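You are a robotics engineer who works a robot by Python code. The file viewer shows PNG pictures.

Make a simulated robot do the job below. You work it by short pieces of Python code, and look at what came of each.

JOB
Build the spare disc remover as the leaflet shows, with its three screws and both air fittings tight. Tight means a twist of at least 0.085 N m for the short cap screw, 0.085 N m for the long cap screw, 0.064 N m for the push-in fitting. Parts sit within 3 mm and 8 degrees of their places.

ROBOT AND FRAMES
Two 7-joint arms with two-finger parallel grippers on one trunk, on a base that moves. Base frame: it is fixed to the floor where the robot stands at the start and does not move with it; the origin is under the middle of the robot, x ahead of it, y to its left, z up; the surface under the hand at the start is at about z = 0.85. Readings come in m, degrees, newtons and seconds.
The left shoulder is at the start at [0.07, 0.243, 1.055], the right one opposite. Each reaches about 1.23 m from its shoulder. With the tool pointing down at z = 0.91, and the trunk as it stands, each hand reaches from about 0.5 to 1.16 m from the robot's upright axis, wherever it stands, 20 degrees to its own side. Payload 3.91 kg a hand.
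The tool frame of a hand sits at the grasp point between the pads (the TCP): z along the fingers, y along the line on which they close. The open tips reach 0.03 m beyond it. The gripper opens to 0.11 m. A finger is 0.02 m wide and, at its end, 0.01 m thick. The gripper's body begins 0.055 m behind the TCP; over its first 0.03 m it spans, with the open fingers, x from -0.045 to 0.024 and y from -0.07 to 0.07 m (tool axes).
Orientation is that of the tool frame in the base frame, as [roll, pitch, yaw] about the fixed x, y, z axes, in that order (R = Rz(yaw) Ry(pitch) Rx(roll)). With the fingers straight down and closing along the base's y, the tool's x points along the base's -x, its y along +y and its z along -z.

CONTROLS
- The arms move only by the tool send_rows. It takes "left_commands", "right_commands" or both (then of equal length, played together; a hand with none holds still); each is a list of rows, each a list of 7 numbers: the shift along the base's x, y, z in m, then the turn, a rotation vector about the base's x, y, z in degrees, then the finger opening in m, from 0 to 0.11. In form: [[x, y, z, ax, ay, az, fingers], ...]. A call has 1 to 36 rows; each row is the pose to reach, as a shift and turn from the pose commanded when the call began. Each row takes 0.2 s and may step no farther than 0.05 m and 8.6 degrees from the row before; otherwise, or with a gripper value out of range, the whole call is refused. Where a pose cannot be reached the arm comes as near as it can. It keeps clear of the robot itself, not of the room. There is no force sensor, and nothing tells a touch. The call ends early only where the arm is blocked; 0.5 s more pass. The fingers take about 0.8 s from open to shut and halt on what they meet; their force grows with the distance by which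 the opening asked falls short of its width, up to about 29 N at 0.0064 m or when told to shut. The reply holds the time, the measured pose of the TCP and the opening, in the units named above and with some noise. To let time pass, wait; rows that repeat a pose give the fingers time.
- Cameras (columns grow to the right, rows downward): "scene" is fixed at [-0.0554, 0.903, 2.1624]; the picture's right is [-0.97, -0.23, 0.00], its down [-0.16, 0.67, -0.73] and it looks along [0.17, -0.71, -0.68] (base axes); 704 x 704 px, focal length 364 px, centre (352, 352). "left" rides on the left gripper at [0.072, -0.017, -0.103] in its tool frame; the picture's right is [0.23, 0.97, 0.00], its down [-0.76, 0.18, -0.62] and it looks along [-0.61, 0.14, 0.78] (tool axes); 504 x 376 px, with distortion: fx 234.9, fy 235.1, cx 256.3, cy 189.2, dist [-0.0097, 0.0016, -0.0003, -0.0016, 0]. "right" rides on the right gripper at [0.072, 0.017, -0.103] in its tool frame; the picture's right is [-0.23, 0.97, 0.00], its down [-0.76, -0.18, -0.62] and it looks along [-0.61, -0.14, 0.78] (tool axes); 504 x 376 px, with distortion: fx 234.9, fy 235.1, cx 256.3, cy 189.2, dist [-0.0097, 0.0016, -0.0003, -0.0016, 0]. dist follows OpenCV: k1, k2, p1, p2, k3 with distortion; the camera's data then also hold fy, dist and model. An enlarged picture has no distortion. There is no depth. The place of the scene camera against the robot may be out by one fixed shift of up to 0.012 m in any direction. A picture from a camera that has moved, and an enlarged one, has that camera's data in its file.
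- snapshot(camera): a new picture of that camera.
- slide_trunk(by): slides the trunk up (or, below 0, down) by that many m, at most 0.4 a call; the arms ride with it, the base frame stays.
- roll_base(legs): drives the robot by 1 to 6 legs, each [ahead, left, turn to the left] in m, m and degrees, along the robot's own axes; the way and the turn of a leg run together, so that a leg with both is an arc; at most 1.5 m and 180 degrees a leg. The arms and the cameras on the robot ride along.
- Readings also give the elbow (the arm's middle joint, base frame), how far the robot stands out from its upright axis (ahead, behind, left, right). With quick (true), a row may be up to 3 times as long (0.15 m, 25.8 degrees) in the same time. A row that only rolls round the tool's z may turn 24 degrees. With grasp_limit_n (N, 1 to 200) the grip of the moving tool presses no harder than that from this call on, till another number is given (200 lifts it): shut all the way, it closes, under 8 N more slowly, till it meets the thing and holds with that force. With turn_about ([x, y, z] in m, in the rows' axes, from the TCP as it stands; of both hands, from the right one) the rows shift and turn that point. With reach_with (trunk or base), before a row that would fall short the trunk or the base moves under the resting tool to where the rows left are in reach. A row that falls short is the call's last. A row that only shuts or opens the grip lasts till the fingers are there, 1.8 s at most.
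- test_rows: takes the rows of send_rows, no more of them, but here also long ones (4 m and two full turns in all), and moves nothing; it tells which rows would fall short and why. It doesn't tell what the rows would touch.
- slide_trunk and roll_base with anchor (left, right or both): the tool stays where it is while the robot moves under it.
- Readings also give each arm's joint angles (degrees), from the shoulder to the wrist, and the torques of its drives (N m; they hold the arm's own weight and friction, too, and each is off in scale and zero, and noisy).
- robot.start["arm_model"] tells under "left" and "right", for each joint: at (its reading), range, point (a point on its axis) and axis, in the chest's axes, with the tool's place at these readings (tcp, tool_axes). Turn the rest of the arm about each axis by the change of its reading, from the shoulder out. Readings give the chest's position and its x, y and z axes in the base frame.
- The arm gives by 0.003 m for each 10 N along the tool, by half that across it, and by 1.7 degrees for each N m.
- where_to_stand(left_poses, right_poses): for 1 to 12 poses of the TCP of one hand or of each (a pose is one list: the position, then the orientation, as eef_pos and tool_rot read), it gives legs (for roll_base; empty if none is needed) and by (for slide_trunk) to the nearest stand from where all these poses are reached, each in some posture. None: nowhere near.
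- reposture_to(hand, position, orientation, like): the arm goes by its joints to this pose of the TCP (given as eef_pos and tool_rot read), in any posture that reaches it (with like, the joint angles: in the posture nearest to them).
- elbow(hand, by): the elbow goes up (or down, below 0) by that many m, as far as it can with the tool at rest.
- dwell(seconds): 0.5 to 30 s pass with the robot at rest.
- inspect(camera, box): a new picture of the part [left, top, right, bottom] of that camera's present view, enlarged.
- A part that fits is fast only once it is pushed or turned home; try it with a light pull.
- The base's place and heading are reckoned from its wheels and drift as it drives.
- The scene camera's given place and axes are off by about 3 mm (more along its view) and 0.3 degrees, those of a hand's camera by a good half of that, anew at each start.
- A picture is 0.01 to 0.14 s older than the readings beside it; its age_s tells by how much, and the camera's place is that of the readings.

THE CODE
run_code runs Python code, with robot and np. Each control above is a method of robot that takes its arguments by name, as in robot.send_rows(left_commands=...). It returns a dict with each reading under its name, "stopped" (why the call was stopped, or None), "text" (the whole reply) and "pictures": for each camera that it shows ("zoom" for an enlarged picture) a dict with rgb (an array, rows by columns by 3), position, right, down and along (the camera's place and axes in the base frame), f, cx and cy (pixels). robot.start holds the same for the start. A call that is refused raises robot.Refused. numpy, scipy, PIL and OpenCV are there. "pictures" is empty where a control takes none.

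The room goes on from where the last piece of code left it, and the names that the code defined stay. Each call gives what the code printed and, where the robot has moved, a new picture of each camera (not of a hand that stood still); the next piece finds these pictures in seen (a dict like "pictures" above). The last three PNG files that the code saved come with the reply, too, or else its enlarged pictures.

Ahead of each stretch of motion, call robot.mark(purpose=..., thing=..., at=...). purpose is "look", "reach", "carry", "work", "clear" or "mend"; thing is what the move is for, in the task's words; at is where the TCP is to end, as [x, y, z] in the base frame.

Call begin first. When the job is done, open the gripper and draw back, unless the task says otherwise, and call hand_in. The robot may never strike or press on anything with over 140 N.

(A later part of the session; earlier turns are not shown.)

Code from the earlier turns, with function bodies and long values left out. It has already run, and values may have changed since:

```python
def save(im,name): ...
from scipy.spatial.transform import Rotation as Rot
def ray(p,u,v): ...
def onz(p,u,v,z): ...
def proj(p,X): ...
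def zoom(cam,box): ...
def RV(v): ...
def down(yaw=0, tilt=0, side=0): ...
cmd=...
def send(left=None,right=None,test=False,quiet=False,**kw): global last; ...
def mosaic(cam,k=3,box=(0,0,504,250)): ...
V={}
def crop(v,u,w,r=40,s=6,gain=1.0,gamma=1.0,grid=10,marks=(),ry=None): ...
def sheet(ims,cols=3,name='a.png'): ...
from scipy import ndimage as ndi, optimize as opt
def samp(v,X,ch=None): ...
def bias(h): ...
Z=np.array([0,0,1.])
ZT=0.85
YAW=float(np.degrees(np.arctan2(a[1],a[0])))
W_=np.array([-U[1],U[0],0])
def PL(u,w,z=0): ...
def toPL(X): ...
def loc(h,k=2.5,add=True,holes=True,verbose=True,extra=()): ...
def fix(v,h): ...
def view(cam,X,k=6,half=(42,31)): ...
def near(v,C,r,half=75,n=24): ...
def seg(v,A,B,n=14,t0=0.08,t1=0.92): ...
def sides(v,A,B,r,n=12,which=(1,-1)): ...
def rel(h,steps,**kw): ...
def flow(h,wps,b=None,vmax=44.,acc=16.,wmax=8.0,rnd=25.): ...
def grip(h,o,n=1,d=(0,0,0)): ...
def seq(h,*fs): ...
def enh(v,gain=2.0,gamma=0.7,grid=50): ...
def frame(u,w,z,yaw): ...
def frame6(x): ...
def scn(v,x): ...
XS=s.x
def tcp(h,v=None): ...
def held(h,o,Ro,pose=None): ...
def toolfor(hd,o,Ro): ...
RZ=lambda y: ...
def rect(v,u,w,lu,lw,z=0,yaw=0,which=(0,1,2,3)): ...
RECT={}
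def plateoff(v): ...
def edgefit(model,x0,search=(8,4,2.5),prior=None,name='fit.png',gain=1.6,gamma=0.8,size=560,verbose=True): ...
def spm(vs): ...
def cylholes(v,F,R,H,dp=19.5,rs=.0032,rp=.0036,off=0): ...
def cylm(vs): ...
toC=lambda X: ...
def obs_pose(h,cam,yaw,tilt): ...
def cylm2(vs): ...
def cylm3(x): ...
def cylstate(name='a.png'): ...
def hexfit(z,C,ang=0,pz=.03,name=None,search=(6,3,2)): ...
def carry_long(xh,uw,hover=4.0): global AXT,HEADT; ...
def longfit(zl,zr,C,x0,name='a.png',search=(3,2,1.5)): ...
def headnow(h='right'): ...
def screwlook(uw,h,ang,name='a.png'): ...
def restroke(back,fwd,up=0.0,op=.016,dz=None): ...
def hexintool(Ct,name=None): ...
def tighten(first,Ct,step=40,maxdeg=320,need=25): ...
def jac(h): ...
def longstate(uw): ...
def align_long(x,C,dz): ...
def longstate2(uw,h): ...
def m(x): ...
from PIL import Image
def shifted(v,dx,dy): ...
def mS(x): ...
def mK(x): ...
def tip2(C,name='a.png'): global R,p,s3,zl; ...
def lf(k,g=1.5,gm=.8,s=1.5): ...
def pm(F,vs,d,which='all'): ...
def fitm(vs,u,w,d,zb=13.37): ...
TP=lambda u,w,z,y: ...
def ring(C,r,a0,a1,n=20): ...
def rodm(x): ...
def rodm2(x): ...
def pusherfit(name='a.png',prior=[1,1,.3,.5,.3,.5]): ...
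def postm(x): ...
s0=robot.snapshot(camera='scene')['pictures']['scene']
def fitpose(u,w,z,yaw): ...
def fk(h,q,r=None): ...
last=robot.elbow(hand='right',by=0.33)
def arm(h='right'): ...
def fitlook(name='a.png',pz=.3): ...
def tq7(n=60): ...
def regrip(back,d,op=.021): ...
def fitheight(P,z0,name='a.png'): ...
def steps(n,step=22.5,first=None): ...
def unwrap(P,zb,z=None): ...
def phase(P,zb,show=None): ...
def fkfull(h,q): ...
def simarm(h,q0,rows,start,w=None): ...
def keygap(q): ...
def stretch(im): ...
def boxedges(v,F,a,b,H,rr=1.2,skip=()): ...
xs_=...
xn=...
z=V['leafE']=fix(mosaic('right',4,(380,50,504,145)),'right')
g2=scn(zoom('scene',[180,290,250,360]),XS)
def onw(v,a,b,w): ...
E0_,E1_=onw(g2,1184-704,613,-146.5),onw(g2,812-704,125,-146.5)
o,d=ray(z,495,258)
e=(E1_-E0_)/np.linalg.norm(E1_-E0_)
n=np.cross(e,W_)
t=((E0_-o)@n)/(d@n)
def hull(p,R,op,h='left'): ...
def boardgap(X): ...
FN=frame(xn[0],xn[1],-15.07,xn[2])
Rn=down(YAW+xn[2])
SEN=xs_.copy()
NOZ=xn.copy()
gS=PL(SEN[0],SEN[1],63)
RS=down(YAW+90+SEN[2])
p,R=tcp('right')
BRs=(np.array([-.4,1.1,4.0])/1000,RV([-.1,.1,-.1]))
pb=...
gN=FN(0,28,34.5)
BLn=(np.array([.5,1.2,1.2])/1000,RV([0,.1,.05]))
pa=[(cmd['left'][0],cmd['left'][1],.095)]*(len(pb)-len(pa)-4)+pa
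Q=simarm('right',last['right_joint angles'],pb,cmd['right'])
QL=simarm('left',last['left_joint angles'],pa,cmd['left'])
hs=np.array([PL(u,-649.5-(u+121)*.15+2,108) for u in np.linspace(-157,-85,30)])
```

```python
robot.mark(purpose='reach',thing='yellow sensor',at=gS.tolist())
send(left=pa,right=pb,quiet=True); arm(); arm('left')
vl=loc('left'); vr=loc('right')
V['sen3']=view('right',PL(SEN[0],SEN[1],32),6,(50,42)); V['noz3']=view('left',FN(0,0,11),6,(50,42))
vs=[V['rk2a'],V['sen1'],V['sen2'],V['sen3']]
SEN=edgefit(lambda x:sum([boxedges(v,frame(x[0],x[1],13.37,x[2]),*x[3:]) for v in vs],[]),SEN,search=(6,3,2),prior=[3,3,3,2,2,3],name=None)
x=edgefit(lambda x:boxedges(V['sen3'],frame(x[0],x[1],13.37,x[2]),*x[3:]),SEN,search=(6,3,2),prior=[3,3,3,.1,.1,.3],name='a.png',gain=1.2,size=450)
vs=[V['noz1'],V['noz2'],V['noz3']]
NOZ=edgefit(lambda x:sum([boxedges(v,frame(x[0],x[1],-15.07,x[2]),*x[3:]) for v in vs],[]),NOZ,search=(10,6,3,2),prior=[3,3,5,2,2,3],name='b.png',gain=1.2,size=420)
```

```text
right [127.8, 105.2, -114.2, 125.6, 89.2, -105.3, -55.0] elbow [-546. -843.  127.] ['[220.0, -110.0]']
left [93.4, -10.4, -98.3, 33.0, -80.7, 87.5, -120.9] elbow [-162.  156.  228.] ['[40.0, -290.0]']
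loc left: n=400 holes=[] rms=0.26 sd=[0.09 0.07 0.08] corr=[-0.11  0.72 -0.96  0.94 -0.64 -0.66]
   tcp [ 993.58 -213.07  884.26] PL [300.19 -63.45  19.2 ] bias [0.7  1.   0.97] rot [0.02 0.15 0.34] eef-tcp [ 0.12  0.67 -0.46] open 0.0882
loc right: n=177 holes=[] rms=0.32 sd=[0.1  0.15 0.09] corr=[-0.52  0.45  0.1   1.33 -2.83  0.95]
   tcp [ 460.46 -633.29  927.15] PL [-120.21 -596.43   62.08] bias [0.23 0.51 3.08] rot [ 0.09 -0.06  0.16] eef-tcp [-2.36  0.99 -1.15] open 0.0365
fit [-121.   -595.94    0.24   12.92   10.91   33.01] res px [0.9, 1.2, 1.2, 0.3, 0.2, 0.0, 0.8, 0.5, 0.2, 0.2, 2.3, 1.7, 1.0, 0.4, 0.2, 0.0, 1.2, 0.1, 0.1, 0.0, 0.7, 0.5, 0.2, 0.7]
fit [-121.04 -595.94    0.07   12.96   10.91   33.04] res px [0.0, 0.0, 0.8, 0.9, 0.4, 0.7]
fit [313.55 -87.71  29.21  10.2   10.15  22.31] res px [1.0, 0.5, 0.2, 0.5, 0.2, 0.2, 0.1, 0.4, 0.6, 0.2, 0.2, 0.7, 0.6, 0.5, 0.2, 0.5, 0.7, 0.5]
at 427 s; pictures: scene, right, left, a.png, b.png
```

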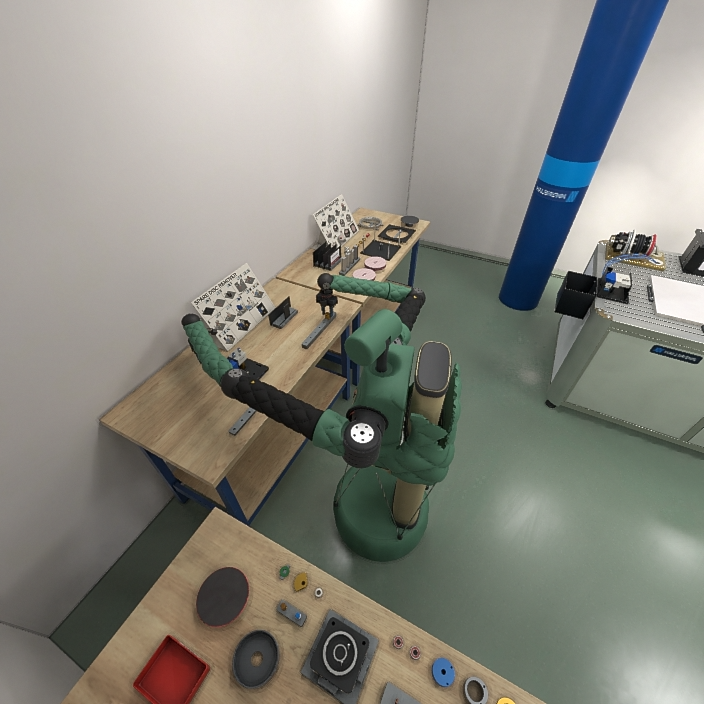

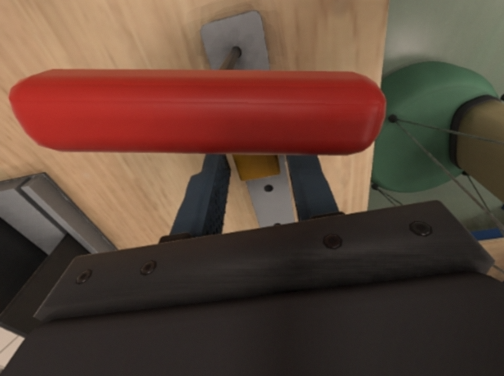

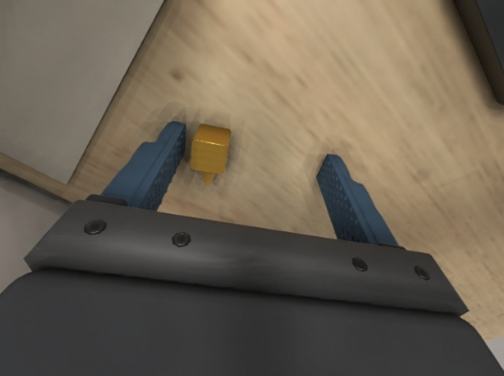

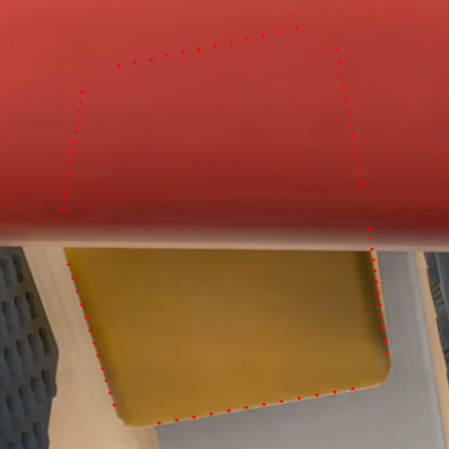

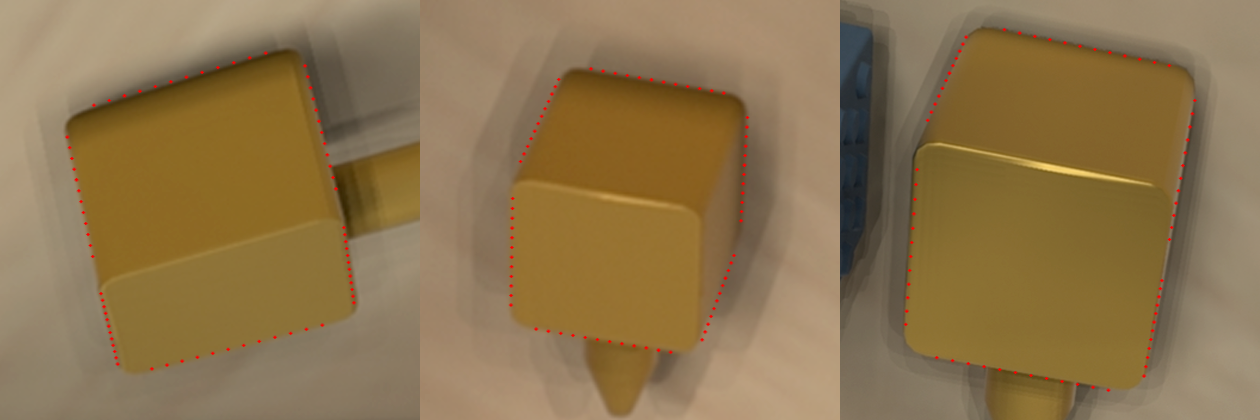

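```python
pa=[(cmd['left'][0],cmd['left'][1],o) for o in (.078,.072,.062,.050,.038,.027,.018,0,0)]
pb=seq('right',lambda:grip('right',.03,2,(-.7,.45,0)),lambda:grip('right',0,1))
robot.mark(purpose='reach',thing='yellow nozzle',at=gN.tolist())
send(left=pa,right=pb,quiet=True); print(last['left_opening'],last['right_opening'])
vl=loc('left'); vr=loc('right'); GN=tcp('left'); GS=tcp('right')
z=V['noz4']=view('left',FN(0,28,11),6,(50,42)); c0=toPL(FN(0,28,0))
xn=edgefit(lambda x:boxedges(z,frame(x[0],x[1],-15.07,x[2]),*NOZ[3:]),[c0[0],c0[1],29.5],search=(10,6,3,2),prior=[3,3,3],name='a.png',gain=1.2,size=450)
HN=held('left',PL(xn[0],xn[1],-15.07),RZ(xn[2]),GN); print(HN[0]*1000,Rot.from_matrix(HN[1]).as_euler('xyz',degrees=True))
HS=held('right',PL(SEN[0],SEN[1],13.37),RZ(0.15),GS); print(HS[0]*1000,Rot.from_matrix(HS[1]).as_euler('xyz',degrees=True))
```

```text
0.02 0.0249
loc left: n=400 holes=[] rms=0.31 sd=[0.08 0.08 0.07] corr=[-0.42  0.56  0.36  1.34 -0.36 -0.33]
   tcp [ 994.37 -213.39  884.41] PL [301.03 -63.57  19.34] bias [1.49 0.68 1.11] rot [-0.3   0.21  0.17] eef-tcp [-1.27 -0.11  0.09] open 0.02
loc right: n=245 holes=[] rms=0.24 sd=[0.08 0.13 0.08] corr=[-0.3   0.57  0.17  1.36 -2.95  1.04]
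   tcp [ 460.19 -632.73  927.24] PL [-120.6  -595.95   62.17] bias [0.54 0.47 3.17] rot [0.16 0.04 0.16] eef-tcp [-2.59  0.93 -1.14] open 0.0249
fit [300.28 -63.6   30.19] res px [0.3, 1.2, 1.8, 0.2, 0.5, 1.5]
[ 0.5522  0.497  34.4149] [-179.7433    0.1879  179.2033]
[ 0.222   0.3973 48.8024] [179.7294   0.008  -89.5516]
at 430 s; pictures: scene, right, left, a.png
```

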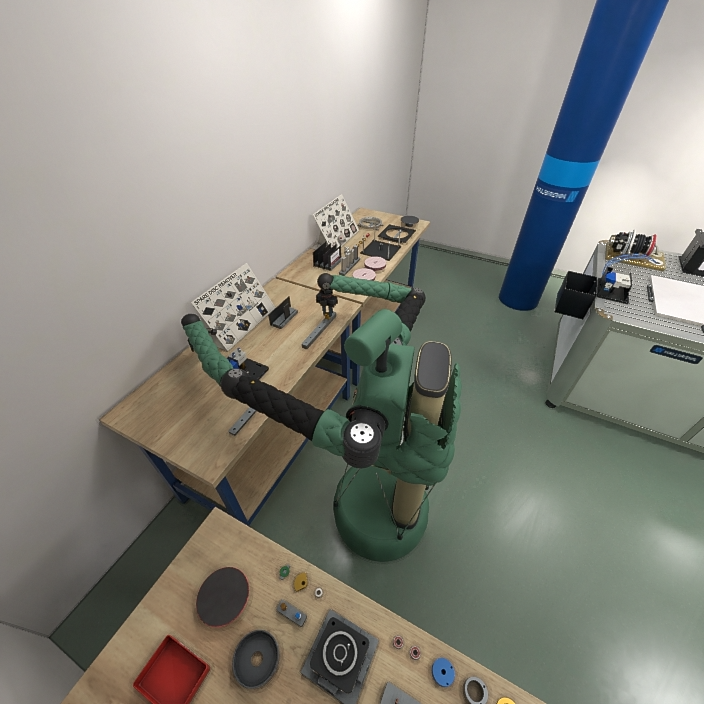

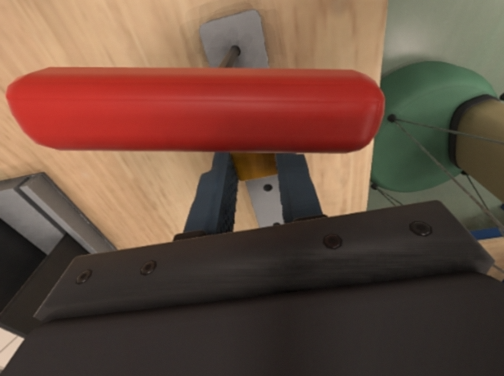

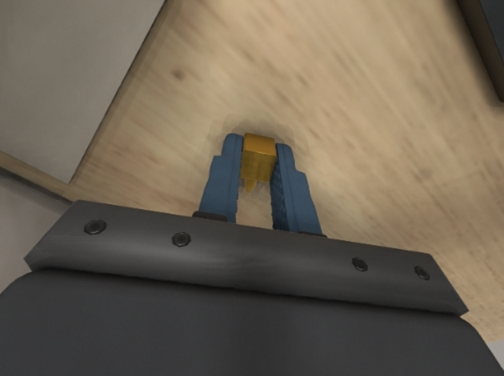

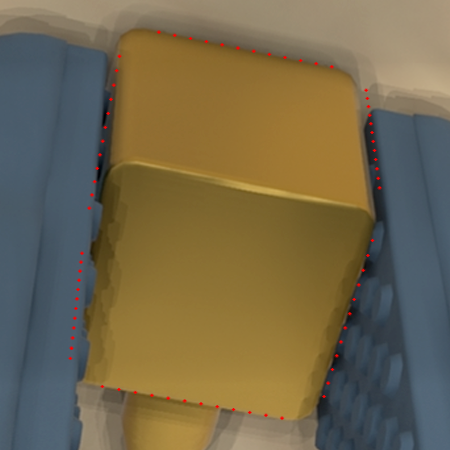

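```python
def nozm(v,F,cone=(11,3.5)):
    a,b,H=NOZ[3:]; k=.36
    return [seg(v,F(-a+k,-b,k),F(-a+k,b,k),12,.2,.8),seg(v,F(a-k,-b,H-k),F(a-k,b,H-k),12,.2,.8),seg(v,F(-a+k,-b+k,2),F(-a+k,-b+k,H-2),8),seg(v,F(-a+k,b-k,2),F(-a+k,b-k,H-2),8)]
xn=edgefit(lambda x:nozm(z,frame(x[0],x[1],-15.07,x[2])),[300.5,-63.8,29.7],search=(4,2),prior=[1,1,1],name='a.png',gain=1.2,size=450)
HN=held('left',PL(xn[0],xn[1],-15.07),RZ(xn[2]),GN); print(HN[0]*1000)
TN=lambda u,w,z,y:toolfor(HN,PL(u,w,z),RZ(y)); TS=lambda u,w,z,y:toolfor(HS,PL(u,w,z),RZ(y))
POST=(144.14,1.96); SQ=(-10.0,-72.03)
BLn2=(np.array([.6,1.0,1.3])/1000,RV([.2,.1,.1]))
pa=flow('left',[(*TN(296,-55,12,30),0,18),(*TN(250,-15,85,48),0),(*TN(150,2,108,87),0),(*TN(*POST,98,90),0),(*TN(*POST,83.5,90),0,10)],BLn2,rnd=20)
BRs2=(np.array([-.6,1.5,3.7])/1000,RV([.1,0,0])); br=bias('right')
pb=flow('right',[(GS[0]+Z*.022+BRs2[0]-br[0],None,0,10),(*TS(-118,-580,75,0),0),(*TS(-40,-300,85,0),0),(*TS(-10,-110,55,0),0),(*TS(SQ[0],SQ[1],36,0),0,20)],BRs2,rnd=20)
r=send(left=pa,right=pb,test=True)
Q=simarm('right',last['right_joint angles'],pb,cmd['right']); print('key gap',round(min(keygap(q) for q in Q)),Q[-1].round(0),toPL(fkfull('right',Q[-1])[0][3]).round(0))
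print(len(pa),len(pb),'board',min(round(boardgap(hull(a[0]+BLn[0],a[1],.02)),1) for a in pa))
print('hand to key',min(round(np.linalg.norm(hull(b[0]+BRs[0],b[1],.026,'right')[:,None]-hs[None],axis=2).min()*1000-10,1) for b in pb))
from scipy.spatial import cKDTree
def handgap(a,b): return cKDTree(hull(a[0],a[1],.03,'left')).query(hull(b[0],b[1],.03,'right'))[0].min()*1000
print('hands',round(min(handgap(pa[min(i,len(pa)-1)],pb[i]) for i in range(len(pb)))),'at the end',round(handgap(TN(*POST,71.4,90),TS(*SQ,0,0))))
```

```text
fit [300.46 -63.89  29.77] res px [0.1, 0.1, 0.1, 2.0]
[ 0.5408  0.1567 34.4164]
every row is in reach
key gap 141 [ 115.   42. -113.  115.  105.  -78.  -10.] [-134. -551.  372.]
13 18 board 13.2
hand to key 18.4
hands 28 at the end 29
at 430 s; pictures: scene, a.png
```

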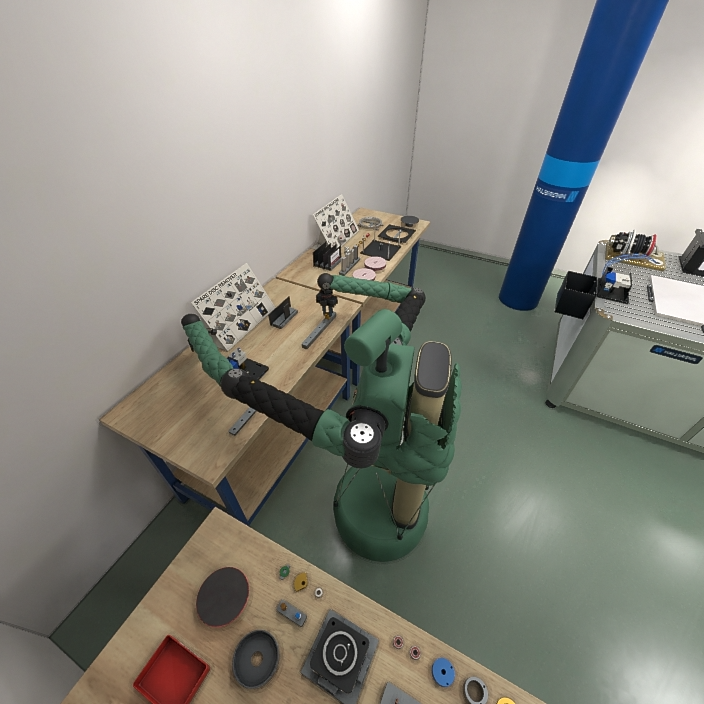

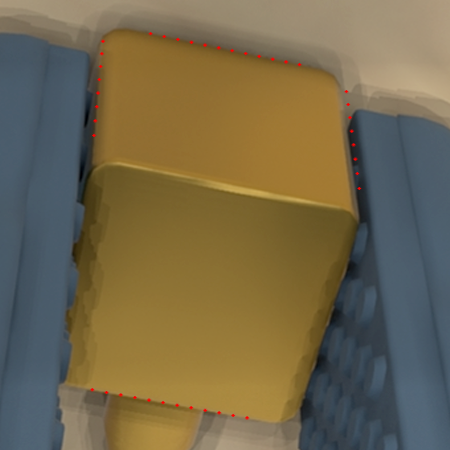

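```python
pb=flow('right',[(GS[0]+Z*.022+BRs2[0]-br[0],None,0,10),(*TS(-118,-580,75,0),0),(*TS(-25,-185,62,0),0)],BRs2,rnd=20)
r=send(left=pa,right=pb,test=True); assert 'every row' in r['text']
robot.mark(purpose='carry',thing='yellow nozzle',at=TN(*POST,71.4,90)[0].tolist())
send(left=pa,right=pb,quiet=True); arm(); arm('left')
vl=loc('left'); plateoff(vl); vr=loc('right'); plateoff(vr)
def nozlook(name='a.png'):
    p,R=tcp('left'); o=p+R@HN[0]; Ro=R@HN[1]; z=view('left',o+Z*.002,6,(42,52))
    e=Rot.from_matrix(RZ(90).T@Ro).as_rotvec(degrees=True); x0=[*toPL(o),90+e[2],e[0],e[1]]
    x=edgefit(lambda x:nozm(z,frame6(x)[0])[:3],x0,search=(4,2),prior=[.3,.5,.3,.5,.1,.5],name=None); print('  from grip',np.round(x0,2))
    y=edgefit(lambda y:sides(z,PL(y[0],POST[1],25),PL(y[0],POST[1],min(x[2]-22,60)),.00696,n=12)+[near(z,PL(y[0],POST[1]+y[1],0),.00696,60)],[POST[0],0],search=(4,2),name=None)
    save(crop(z,*proj(z,o-Z*.005),250,1.2,1.4,.8,0),name); return x
x=nozlook()
def senlook(name='b.png',hole=True):
    p,R=tcp('right'); o=p+R@HS[0]; Ro=R@HS[1]; z=view('right',o+Z*.012,6,(50,52))
    e=Rot.from_matrix(RZ(0).T@Ro).as_rotvec(degrees=True); x0=[*toPL(o),e[2],e[0],e[1]]
    def m(x):
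        F=frame6(x)[0]; a,b,H=12.94,10.91,33.03; k=.36
        return [seg(z,F(-a,-b+k,k),F(a,-b+k,k),12,.15,.85),seg(z,F(-a,b-k,H-k),F(a,b-k,H-k),12,.15,.85),seg(z,F(-a+k,-b+k,1.5),F(-a+k,-b+k,16),8),seg(z,F(a-k,-b+k,1.5),F(a-k,-b+k,16),8)]
    x=edgefit(m,x0,search=(6,3,2),prior=[.5,.5,.2,.5,.5,.2],name=name,gain=1.3,size=450); print('  from grip',np.round(x0,2)); return x,z
xS_,z=senlook()
```

```text
every row is in reach
right [120.3, 55.4, -113.8, 120.9, 104.9, -82.8, -16.1] elbow [-205. -650.  358.] ['[190.0, -150.0]']
left [104.8, 12.6, -99.5, 77.7, -74.9, 86.3, -40.4] elbow [-219.  362.  332.] ['[130.0, -230.0]']
loc left: n=400 holes=[] rms=0.26 sd=[0.06 0.1  0.08] corr=[ 0.7  -1.1  -0.08  0.33  1.03  1.52]
   tcp [ 857.19 -113.02  982.65] PL [144.22   2.04 117.58] bias [0.54 0.42 0.97] rot [ 0.11  0.27 -0.01] eef-tcp [-1.39  0.62 -0.15] open 0.02
plate landmarks off by {'slotE': [0.06, -0.01]}
loc right: n=400 holes=[] rms=0.26 sd=[0.04 0.09 0.04] corr=[-0.19 -1.33 -0.23  0.25 -1.59  0.93]
   tcp [ 650.51 -256.31  975.15] PL [ -23.34 -185.52  110.08] bias [0.51 0.71 2.98] rot [0.12 0.02 0.12] eef-tcp [-0.41  1.01 -0.25] open 0.0249
plate landmarks off by {'sq': [-0.04, -0.01], 'slotF': [-0.14, -0.08]}
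fit [144.13   1.32  83.15  89.95   0.13   0.05] res px [0.0, 0.2, 0.2]
  from grip [144.13   1.31  83.17  89.89   0.14   0.13]
fit [143.91   0.15] res px [0.3, 0.2, 0.5]
fit [ -23.71 -185.06   61.44    0.5    -0.44   -0.05] res px [0.2, 0.1, 0.3, 0.2]
  from grip [ -23.76 -185.5    61.28    0.12    0.02    0.03]
at 434 s; pictures: scene, right, left, a.png, b.png
```

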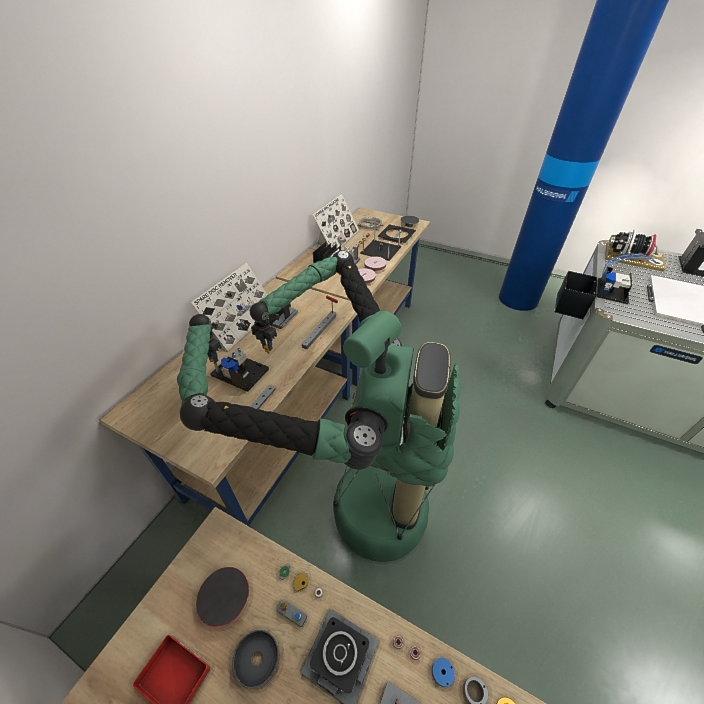

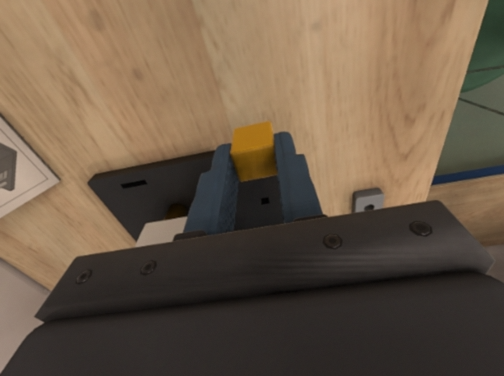

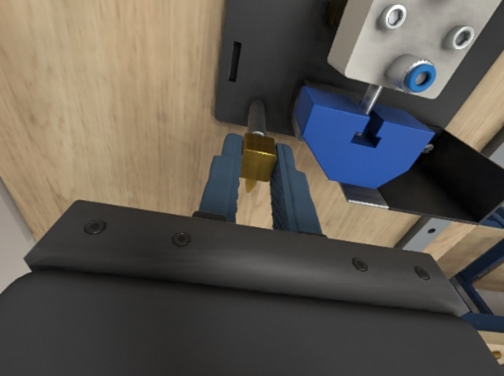

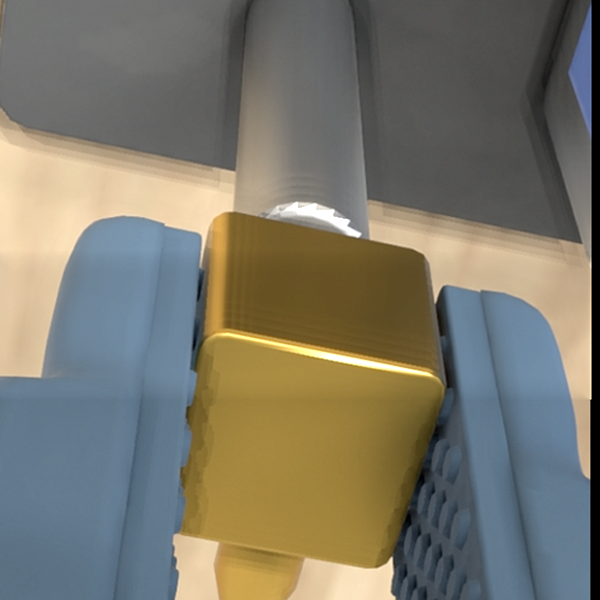

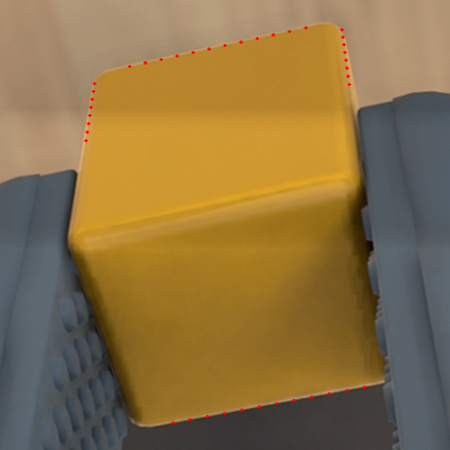

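```python
send(left=rel('left',[(-.1,.7,-.8,1),(-.1,.7,-3.5,1),(-.1,.7,-6.5,1)]),quiet=True)
loc('left'); x=nozlook()
if x[2]<78:
    send(left=rel('left',[(0,0,71.4-x[2],1),(0,0,71.4-x[2]-3.5,1)]),quiet=True)
    vl=loc('left'); plateoff(vl); x=nozlook()
```

```text
loc left: n=400 holes=[] rms=0.24 sd=[0.06 0.1  0.07] corr=[ 1.   -1.68  0.53  0.3  -0.42  0.4 ]
   tcp [ 857.21 -112.36  977.52] PL [144.08   2.68 112.45] bias [0.49 0.38 2.34] rot [ 0.08  0.27 -0.03] eef-tcp [-1.21  0.46  0.08] open 0.02
fit [143.99   1.98  77.99  89.9    0.12   0.01] res px [0.0, 0.2, 0.2]
  from grip [143.99   1.94  78.04  89.87   0.14   0.16]
fit [143.91   0.12] res px [0.3, 0.2, 0.2]
loc left: n=400 holes=[] rms=0.24 sd=[0.06 0.11 0.08] corr=[-0.31 -0.62 -0.2  -0.16  0.51  1.03]
   tcp [ 857.13 -112.39  970.37] PL [144.02   2.63 105.3 ] bias [0.41 0.34 5.27] rot [ 0.13  0.25 -0.02] eef-tcp [-1.63 -0.11  0.13] open 0.02
plate landmarks off by {'slotE': [-0.01, -0.03]}
fit [144.     1.92  70.89  89.91   0.11   0.05] res px [0.0, 0.2, 0.4]
  from grip [143.93   1.92  70.89  89.88   0.13   0.1 ]
fit [143.89   0.19] res px [0.7, 0.1, 0.4]
at 436 s; pictures: scene, left, a.png
```

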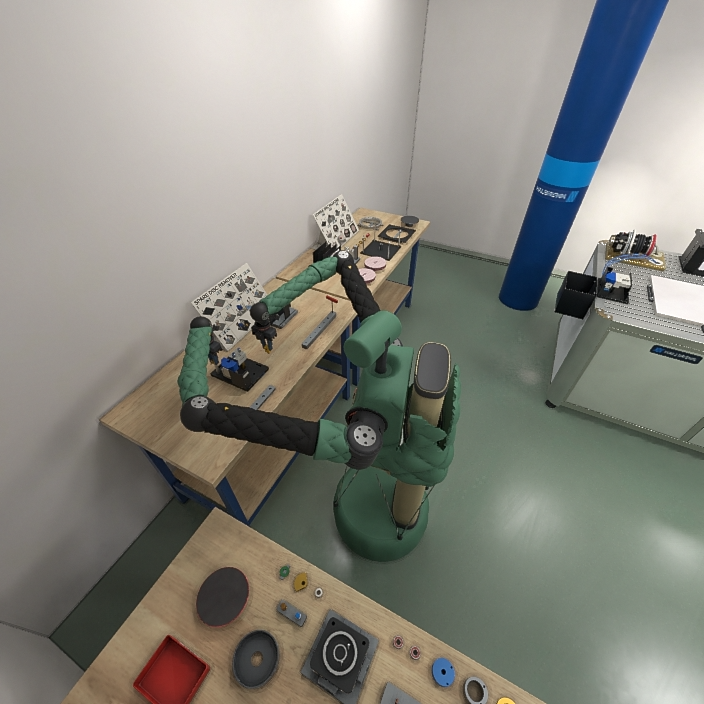

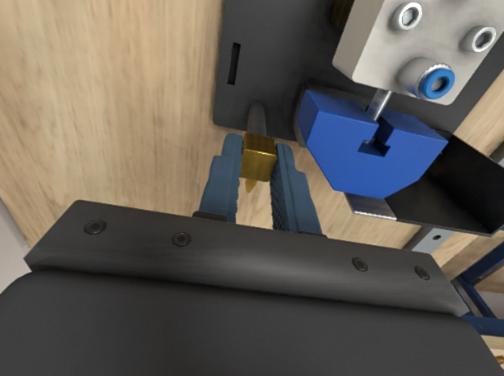

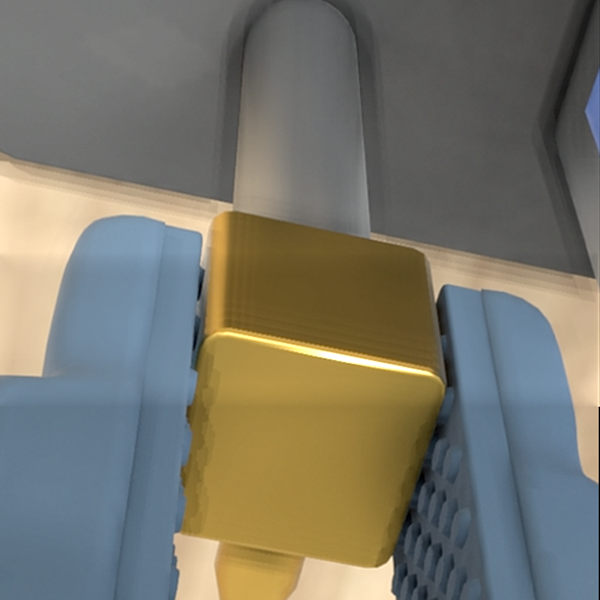

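```python
p,R=tcp('right'); o=PL(*xS_[:3]); q=proj(s0,o)
g=[scn(zoom('scene',[q[0]-15,q[1]-18,q[0]+15,q[1]+12]),XS) for i in range(3)]; g3=dict(g[0]); g3['rgb']=np.mean([k['rgb'] for k in g],0).astype(np.uint8)
F=frame6(xS_)[0]
mk=np.array([F(a,b,c) for a,b in ((-5,5),(5,5),(-5,-5)) for c in (-4,-8,-12)]+[F(a,b,0) for a,b in ((-13,11),(13,11),(-13,-11))])
save(crop(g3,*proj(g3,F(0,0,0)),150,2.2,1.3,.9,0,marks=[proj(g3,mk)]),'a.png')
print(RECT)
```

```text
{'sq': array([-10.0786, -72.0517,  10.3342,  10.2335]), 'slotF': array([ 129.9837, -129.1565,   30.5968,    6.516 ]), 'slotE': array([170.0207, -30.1198,   6.522 ,  30.3926]), 'slotN': array([   5.987 , -129.1497,   30.412 ,    6.3689])}
at 436 s; pictures: a.png
```

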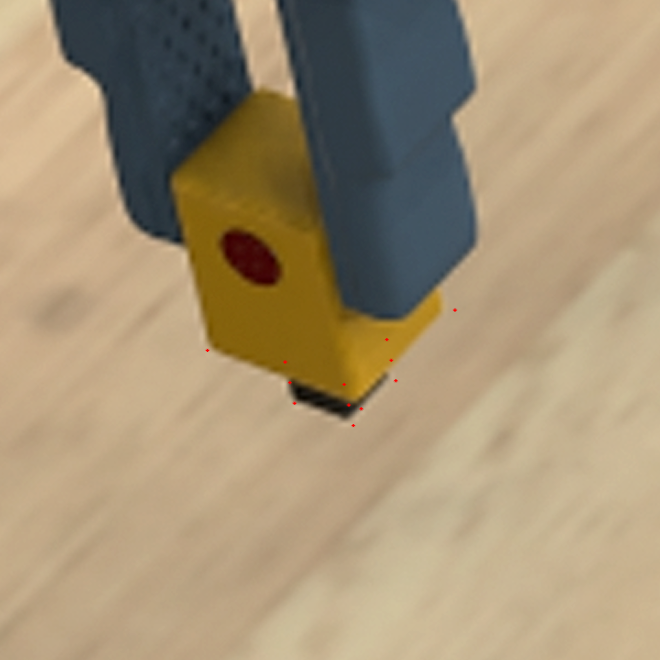

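```python
xS_[4]=-.2; xS_[1]-=.08
HS=held('right',PL(*xS_[:3]),frame6(xS_)[1]); SQ=(-9.98,-72.03)
pL,_=tcp('left'); br=bias('right')
pa=seq('left',lambda:grip('left',.028,1,(0,0,4)),lambda:flow('left',[(pL+Z*.04,None,.03,20),(PL(150,170,185),None,.04)],BLn2,rnd=20))
pb=[(cmd['right'][0],cmd['right'][1],0)]*3+flow('right',[(*TS(SQ[0],SQ[1]-4,40,0),0),(*TS(*SQ,15,0),0,12)],(np.array([.2,1.0,3.4])/1000,br[1]),rnd=15)
r=send(left=pa,right=pb,test=True); assert 'every row' in r['text']
print('hands',round(min(handgap(pa[min(i,len(pa)-1)],pb[min(i,len(pb)-1)]) for i in range(max(len(pa),len(pb))))))
robot.mark(purpose='carry',thing='yellow sensor',at=TS(*SQ,0,0)[0].tolist())
send(left=pa,right=pb,quiet=True); arm()
vr=loc('right'); plateoff(vr); xS_,z=senlook()
```

```text
every row is in reach
hands 110
right [114.7, 42.7, -113.5, 115.7, 103.4, -76.6, -8.9] elbow [-133. -550.  361.] ['[190.0, -160.0]']
loc right: n=238 holes=[] rms=0.48 sd=[0.13 0.11 0.13] corr=[-0.49 -1.09  0.54  0.02 -1.42  0.84]
   tcp [ 688.83 -148.47  926.47] PL [-11.23 -71.71  61.4 ] bias [-0.75  1.56  2.85] rot [-0.04  0.2   0.15] eef-tcp [-2.33  0.67 -0.37] open 0.0249
plate landmarks off by {'slotF': [-0.4, -0.11], 'slotN': [-0.24, 0.05]}
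fit [-11.94 -72.1   14.4    0.07   0.31   0.08] res px [0.0, 0.0, 1.5, 0.1]
  from grip [-11.13 -71.88  14.45  -0.01  -0.21   0.12]
at 438 s; pictures: scene, right, left, b.png
```

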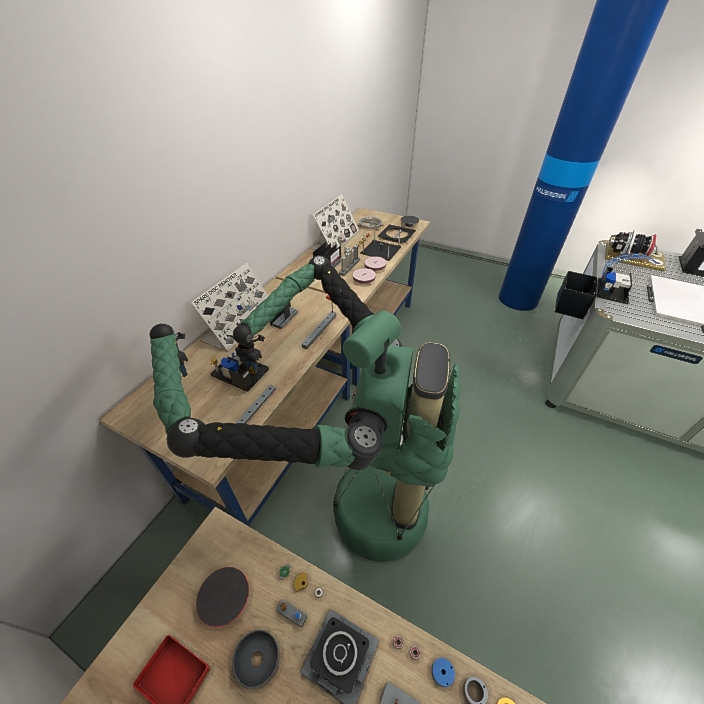

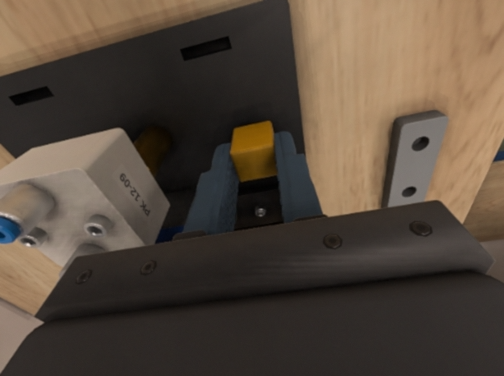

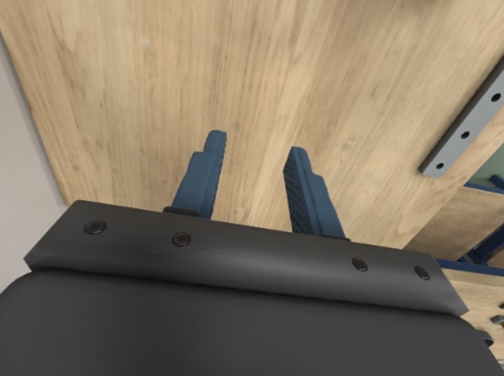

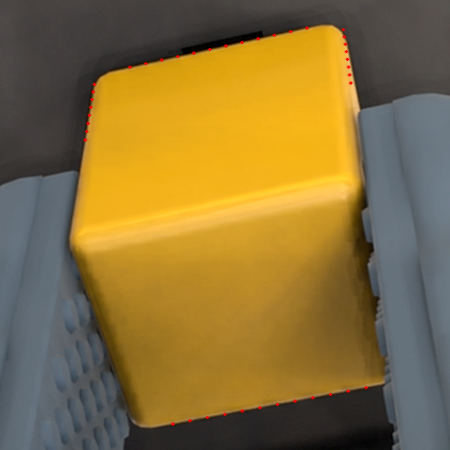

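```python
def senhole(name='a.png'):
    p,R=tcp('right'); o=p+R@HS[0]; Ro=R@HS[1]; z=view('right',o,6,(42,31))
    e=Rot.from_matrix(RZ(0).T@Ro).as_rotvec(degrees=True); x0=[*toPL(o),e[2],e[0],e[1]]
    def m(x):
        F=frame6([x[0],x[1],x0[2],x[2],x0[4],x0[5]])[0]; a,b,H=x[3],10.91,33.03; k=.36
        return [seg(z,F(-a,-b+k,k),F(a,-b+k,k),12,.1,.9),seg(z,F(-a+k,-b+k,3),F(-a+k,-b+k,14),8),seg(z,F(a-k,-b+k,3),F(a-k,-b+k,14),8)]
    x=edgefit(m,[x0[0],x0[1],x0[3],12.94],search=(5,3,2),prior=[1,1,.5,.5],name=None); print('  from grip',np.round(x0,2))
    c=crop(z,*proj(z,PL(-10,-77,0)),110,4,2.0,.7,0,marks=[np.vstack([proj(z,P) for _,P in m(x)]),np.vstack([proj(z,P) for _,P in rect(z,*SQ,10.33,10.3)])]); save(c,name)
    # the sliver's two ends
    t=np.linspace(-9,9,721); g=np.log(np.array([samp(z,np.array([PL(SQ[0]+a,SQ[1]-5.15+dv,0) for a in t])) for dv in (.35,.5,.65)]).mean(0)+3); G=ndi.gaussian_filter1d(g,5,order=1)
    ul,ur=t[G[:360].argmin()],t[360+G[360:].argmax()]
    s=np.linspace(-2,1,241); g=np.log(np.array([samp(z,np.array([PL(SQ[0]+a,SQ[1]-5.15+dv,0) for dv in s])) for a in np.linspace(-3,3,9)]).mean(0)+3); G=ndi.gaussian_filter1d(g,8,order=1)
    print('hole ends',ul,ur,'centre u',SQ[0]+(ul+ur)/2,'v',SQ[1]+s[G.argmin()]); return x
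x=senhole()
```

```text
fit [-11.21 -72.15   0.15  12.96] res px [0.1, 0.1, 2.0]
  from grip [-11.13 -71.88  14.45  -0.01  -0.21   0.12]
hole ends -5.475 3.4750000000000014 centre u -10.98 v -72.13
at 438 s; pictures: a.png
```

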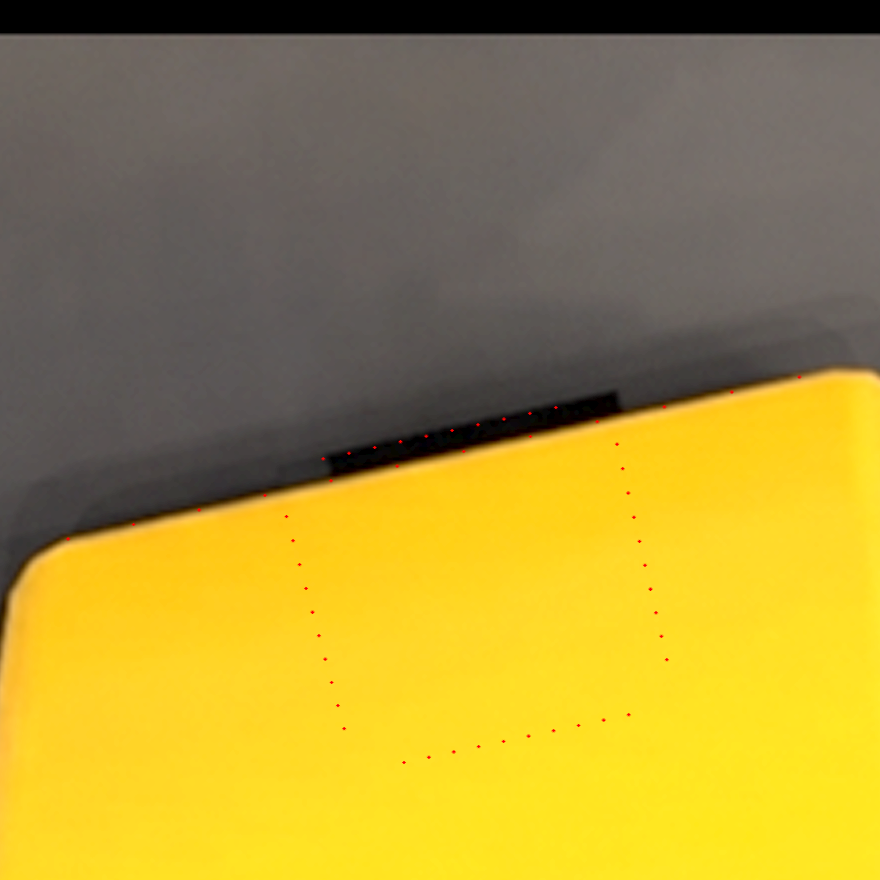

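```python
send(right=rel('right',[(.85,-.1,-.5,1),(.85,-.1,-1.2,1)]),quiet=True)
vr=loc('right'); o_=plateoff(vr); p,R=tcp('right'); o=toPL(p+R@HS[0]); print(o)
d=np.array([SQ[0]-.05+o_.get('slotN',[0,0])[0]-o[0],SQ[1]+o_.get('slotN',[0,0])[1]-o[1]+.1]); print(d)
d=np.clip(d,-.5,.5)*(np.abs(d)>.12)
send(right=rel('right',[(d[0],d[1],-1.5,1),(d[0],d[1],-4.5,1)]),quiet=True)
vr=loc('right'); p,R=tcp('right'); o=toPL(p+R@HS[0]); print(o)
xS_,z=senlook('a.png')
```

```text
loc right: n=210 holes=[] rms=0.53 sd=[0.12 0.11 0.1 ] corr=[ 0.17 -0.37  0.23  0.2  -0.98 -0.71]
   tcp [ 689.51 -149.11  925.95] PL [-10.41 -72.17  60.88] bias [-0.86  1.22  3.53] rot [-0.07  0.14  0.14] eef-tcp [-0.81  1.31 -0.95] open 0.0249
plate landmarks off by {'slotF': [-0.18, -0.1], 'slotN': [-0.16, 0.05]}
[-10.25 -72.36  13.93]
[0.06 0.48]
loc right: n=193 holes=[] rms=0.54 sd=[0.13 0.11 0.1 ] corr=[ 0.61 -0.56  1.43 -0.29 -2.61 -0.95]
   tcp [ 689.6  -149.28  921.46] PL [-10.29 -72.32  56.39] bias [-0.89  0.58  3.53] rot [-0.12  0.04  0.17] eef-tcp [ 0.7   0.38 -0.56] open 0.0249
[-10.03 -72.52   9.43]
fit [-10.82 -72.7    9.35   0.06   0.3   -0.1 ] res px [0.0, 0.2, 1.8, 0.1]
  from grip [-10.03 -72.52   9.43   0.01  -0.26  -0.07]
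at 440 s; pictures: scene, right, a.png
```

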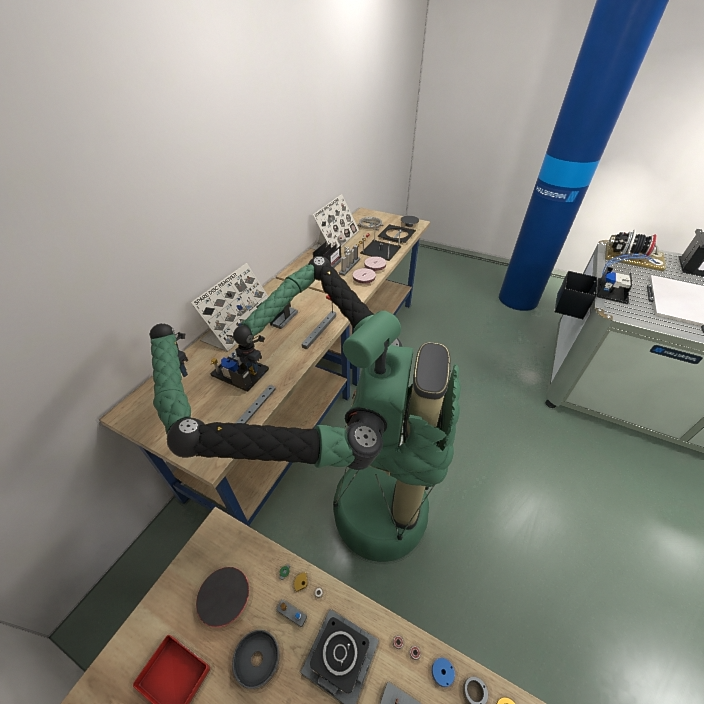

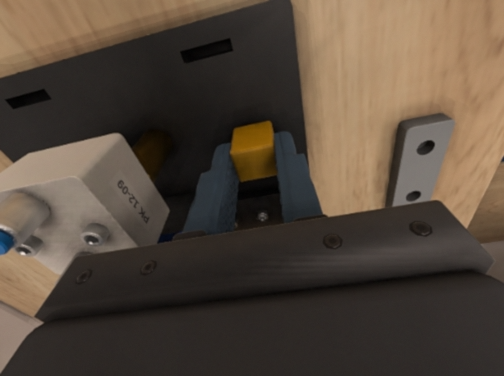

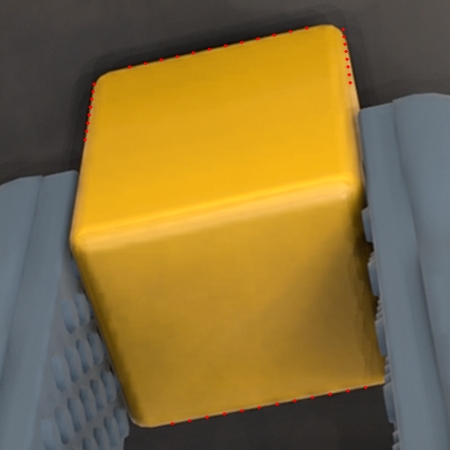

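```python
send(right=rel('right',[(0,0,-4.5,1),(0,0,-9.4,1),(0,0,-13,1)]),quiet=True)
vr=loc('right'); plateoff(vr); xS_,z=senlook('a.png')
g=[scn(zoom('scene',[262,292,307,337]),XS) for i in range(3)]; gW=dict(g[0]); gW['rgb']=np.mean([k['rgb'] for k in g],0).astype(np.uint8); gW.pop('lg',None); V['wallS']=gW
save(enh(gW,1.5,.75),'b.png')
```

```text
loc right: n=149 holes=[] rms=0.74 sd=[0.11 0.1  0.14] corr=[ 0.11 -0.81  0.78 -0.58  0.4   0.21]
   tcp [ 689.72 -149.48  914.37] PL [-10.12 -72.49  49.3 ] bias [-0.77  0.38  9.45] rot [-0.04 -0.08  0.16] eef-tcp [-1.32 -0.02 -1.07] open 0.0249
plate landmarks off by {'slotN': [-0.08, 0.1]}
fit [-10.09 -72.7    2.25   0.17   0.57  -0.15] res px [0.0, 0.0, 1.1, 3.0]
  from grip [ -9.79 -72.6    2.35   0.01  -0.15  -0.16]
at 441 s; pictures: scene, right, a.png, b.png
```

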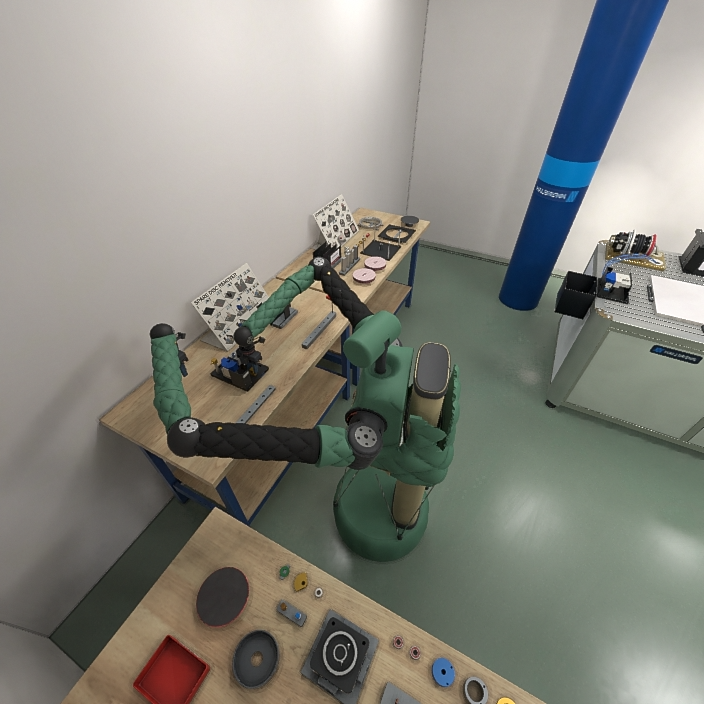

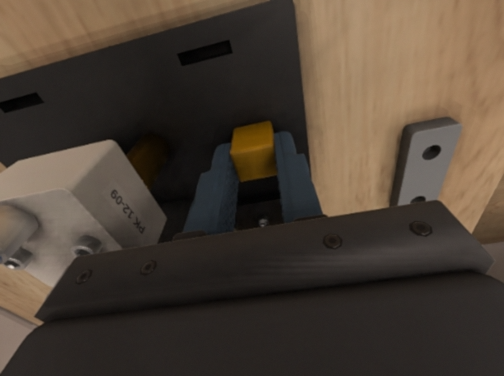

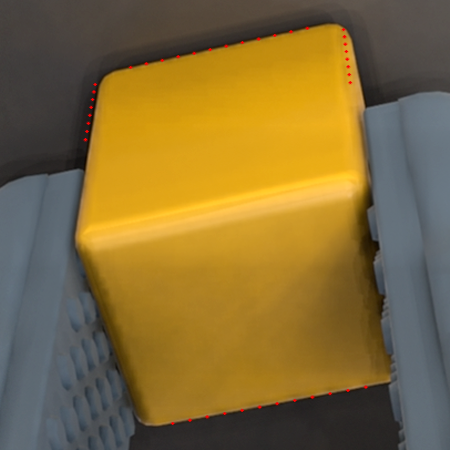

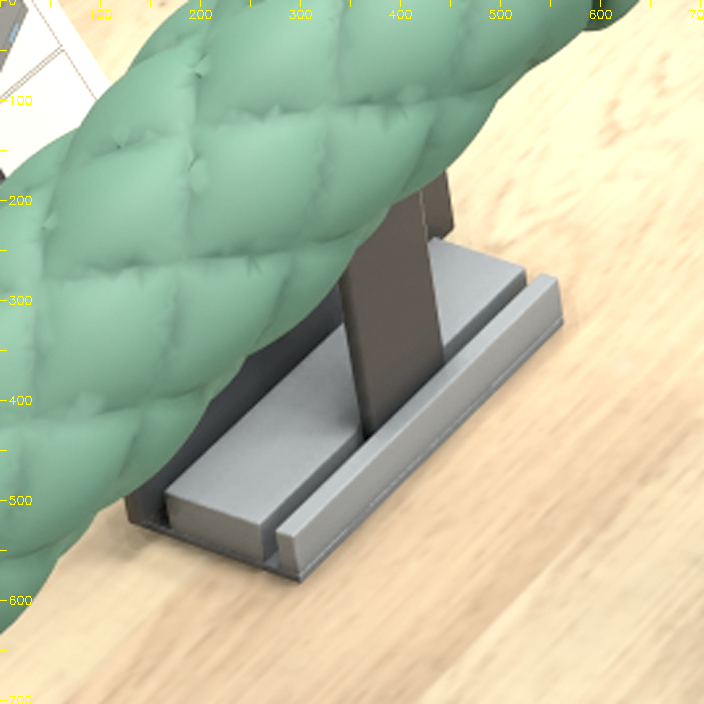

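```python
print('in-hand offset now used',HS[0]*1000)
vr=loc('right'); z=view('right',PL(*SQ,15),6,(50,52))
def m(x):
    F=frame6([x[0],x[1],x[2],x[3],0,0])[0]; a,b,H=12.94,10.91,33.03; k=.36
    return [seg(z,F(-a,-b+k,k),F(a,-b+k,k),12,.15,.85),seg(z,F(-a,b-k,H-k),F(a,b-k,H-k),12,.15,.85),seg(z,F(-a+k,-b+k,1.5),F(-a+k,-b+k,16),8),seg(z,F(a-k,-b+k,1.5),F(a-k,-b+k,16),8)]
x=edgefit(m,[-10.1,-72,.5,0],search=(6,3,2),prior=[.5,.1,3,1],name='a.png',gain=1.3,size=450)
vW=V['R3w']; 
save(np.hstack([enh(V['K0'],1.5,.75)[:,700:],]),'b.png')
```

```text
in-hand offset now used [ 0.4067 -0.2881 46.9509]
loc right: n=160 holes=[] rms=0.54 sd=[0.11 0.11 0.15] corr=[ 0.17 -0.82  0.87 -0.9   0.61  0.04]
   tcp [ 689.77 -149.53  914.44] PL [-10.06 -72.52  49.37] bias [-0.72  0.33  9.52] rot [-0.06 -0.07  0.15] eef-tcp [-1.37  0.03 -1.14] open 0.0249
fit [-10.28 -72.21   1.15  -0.16] res px [0.4, 0.3, 0.7, 0.6]
at 441 s; pictures: a.png, b.png
```

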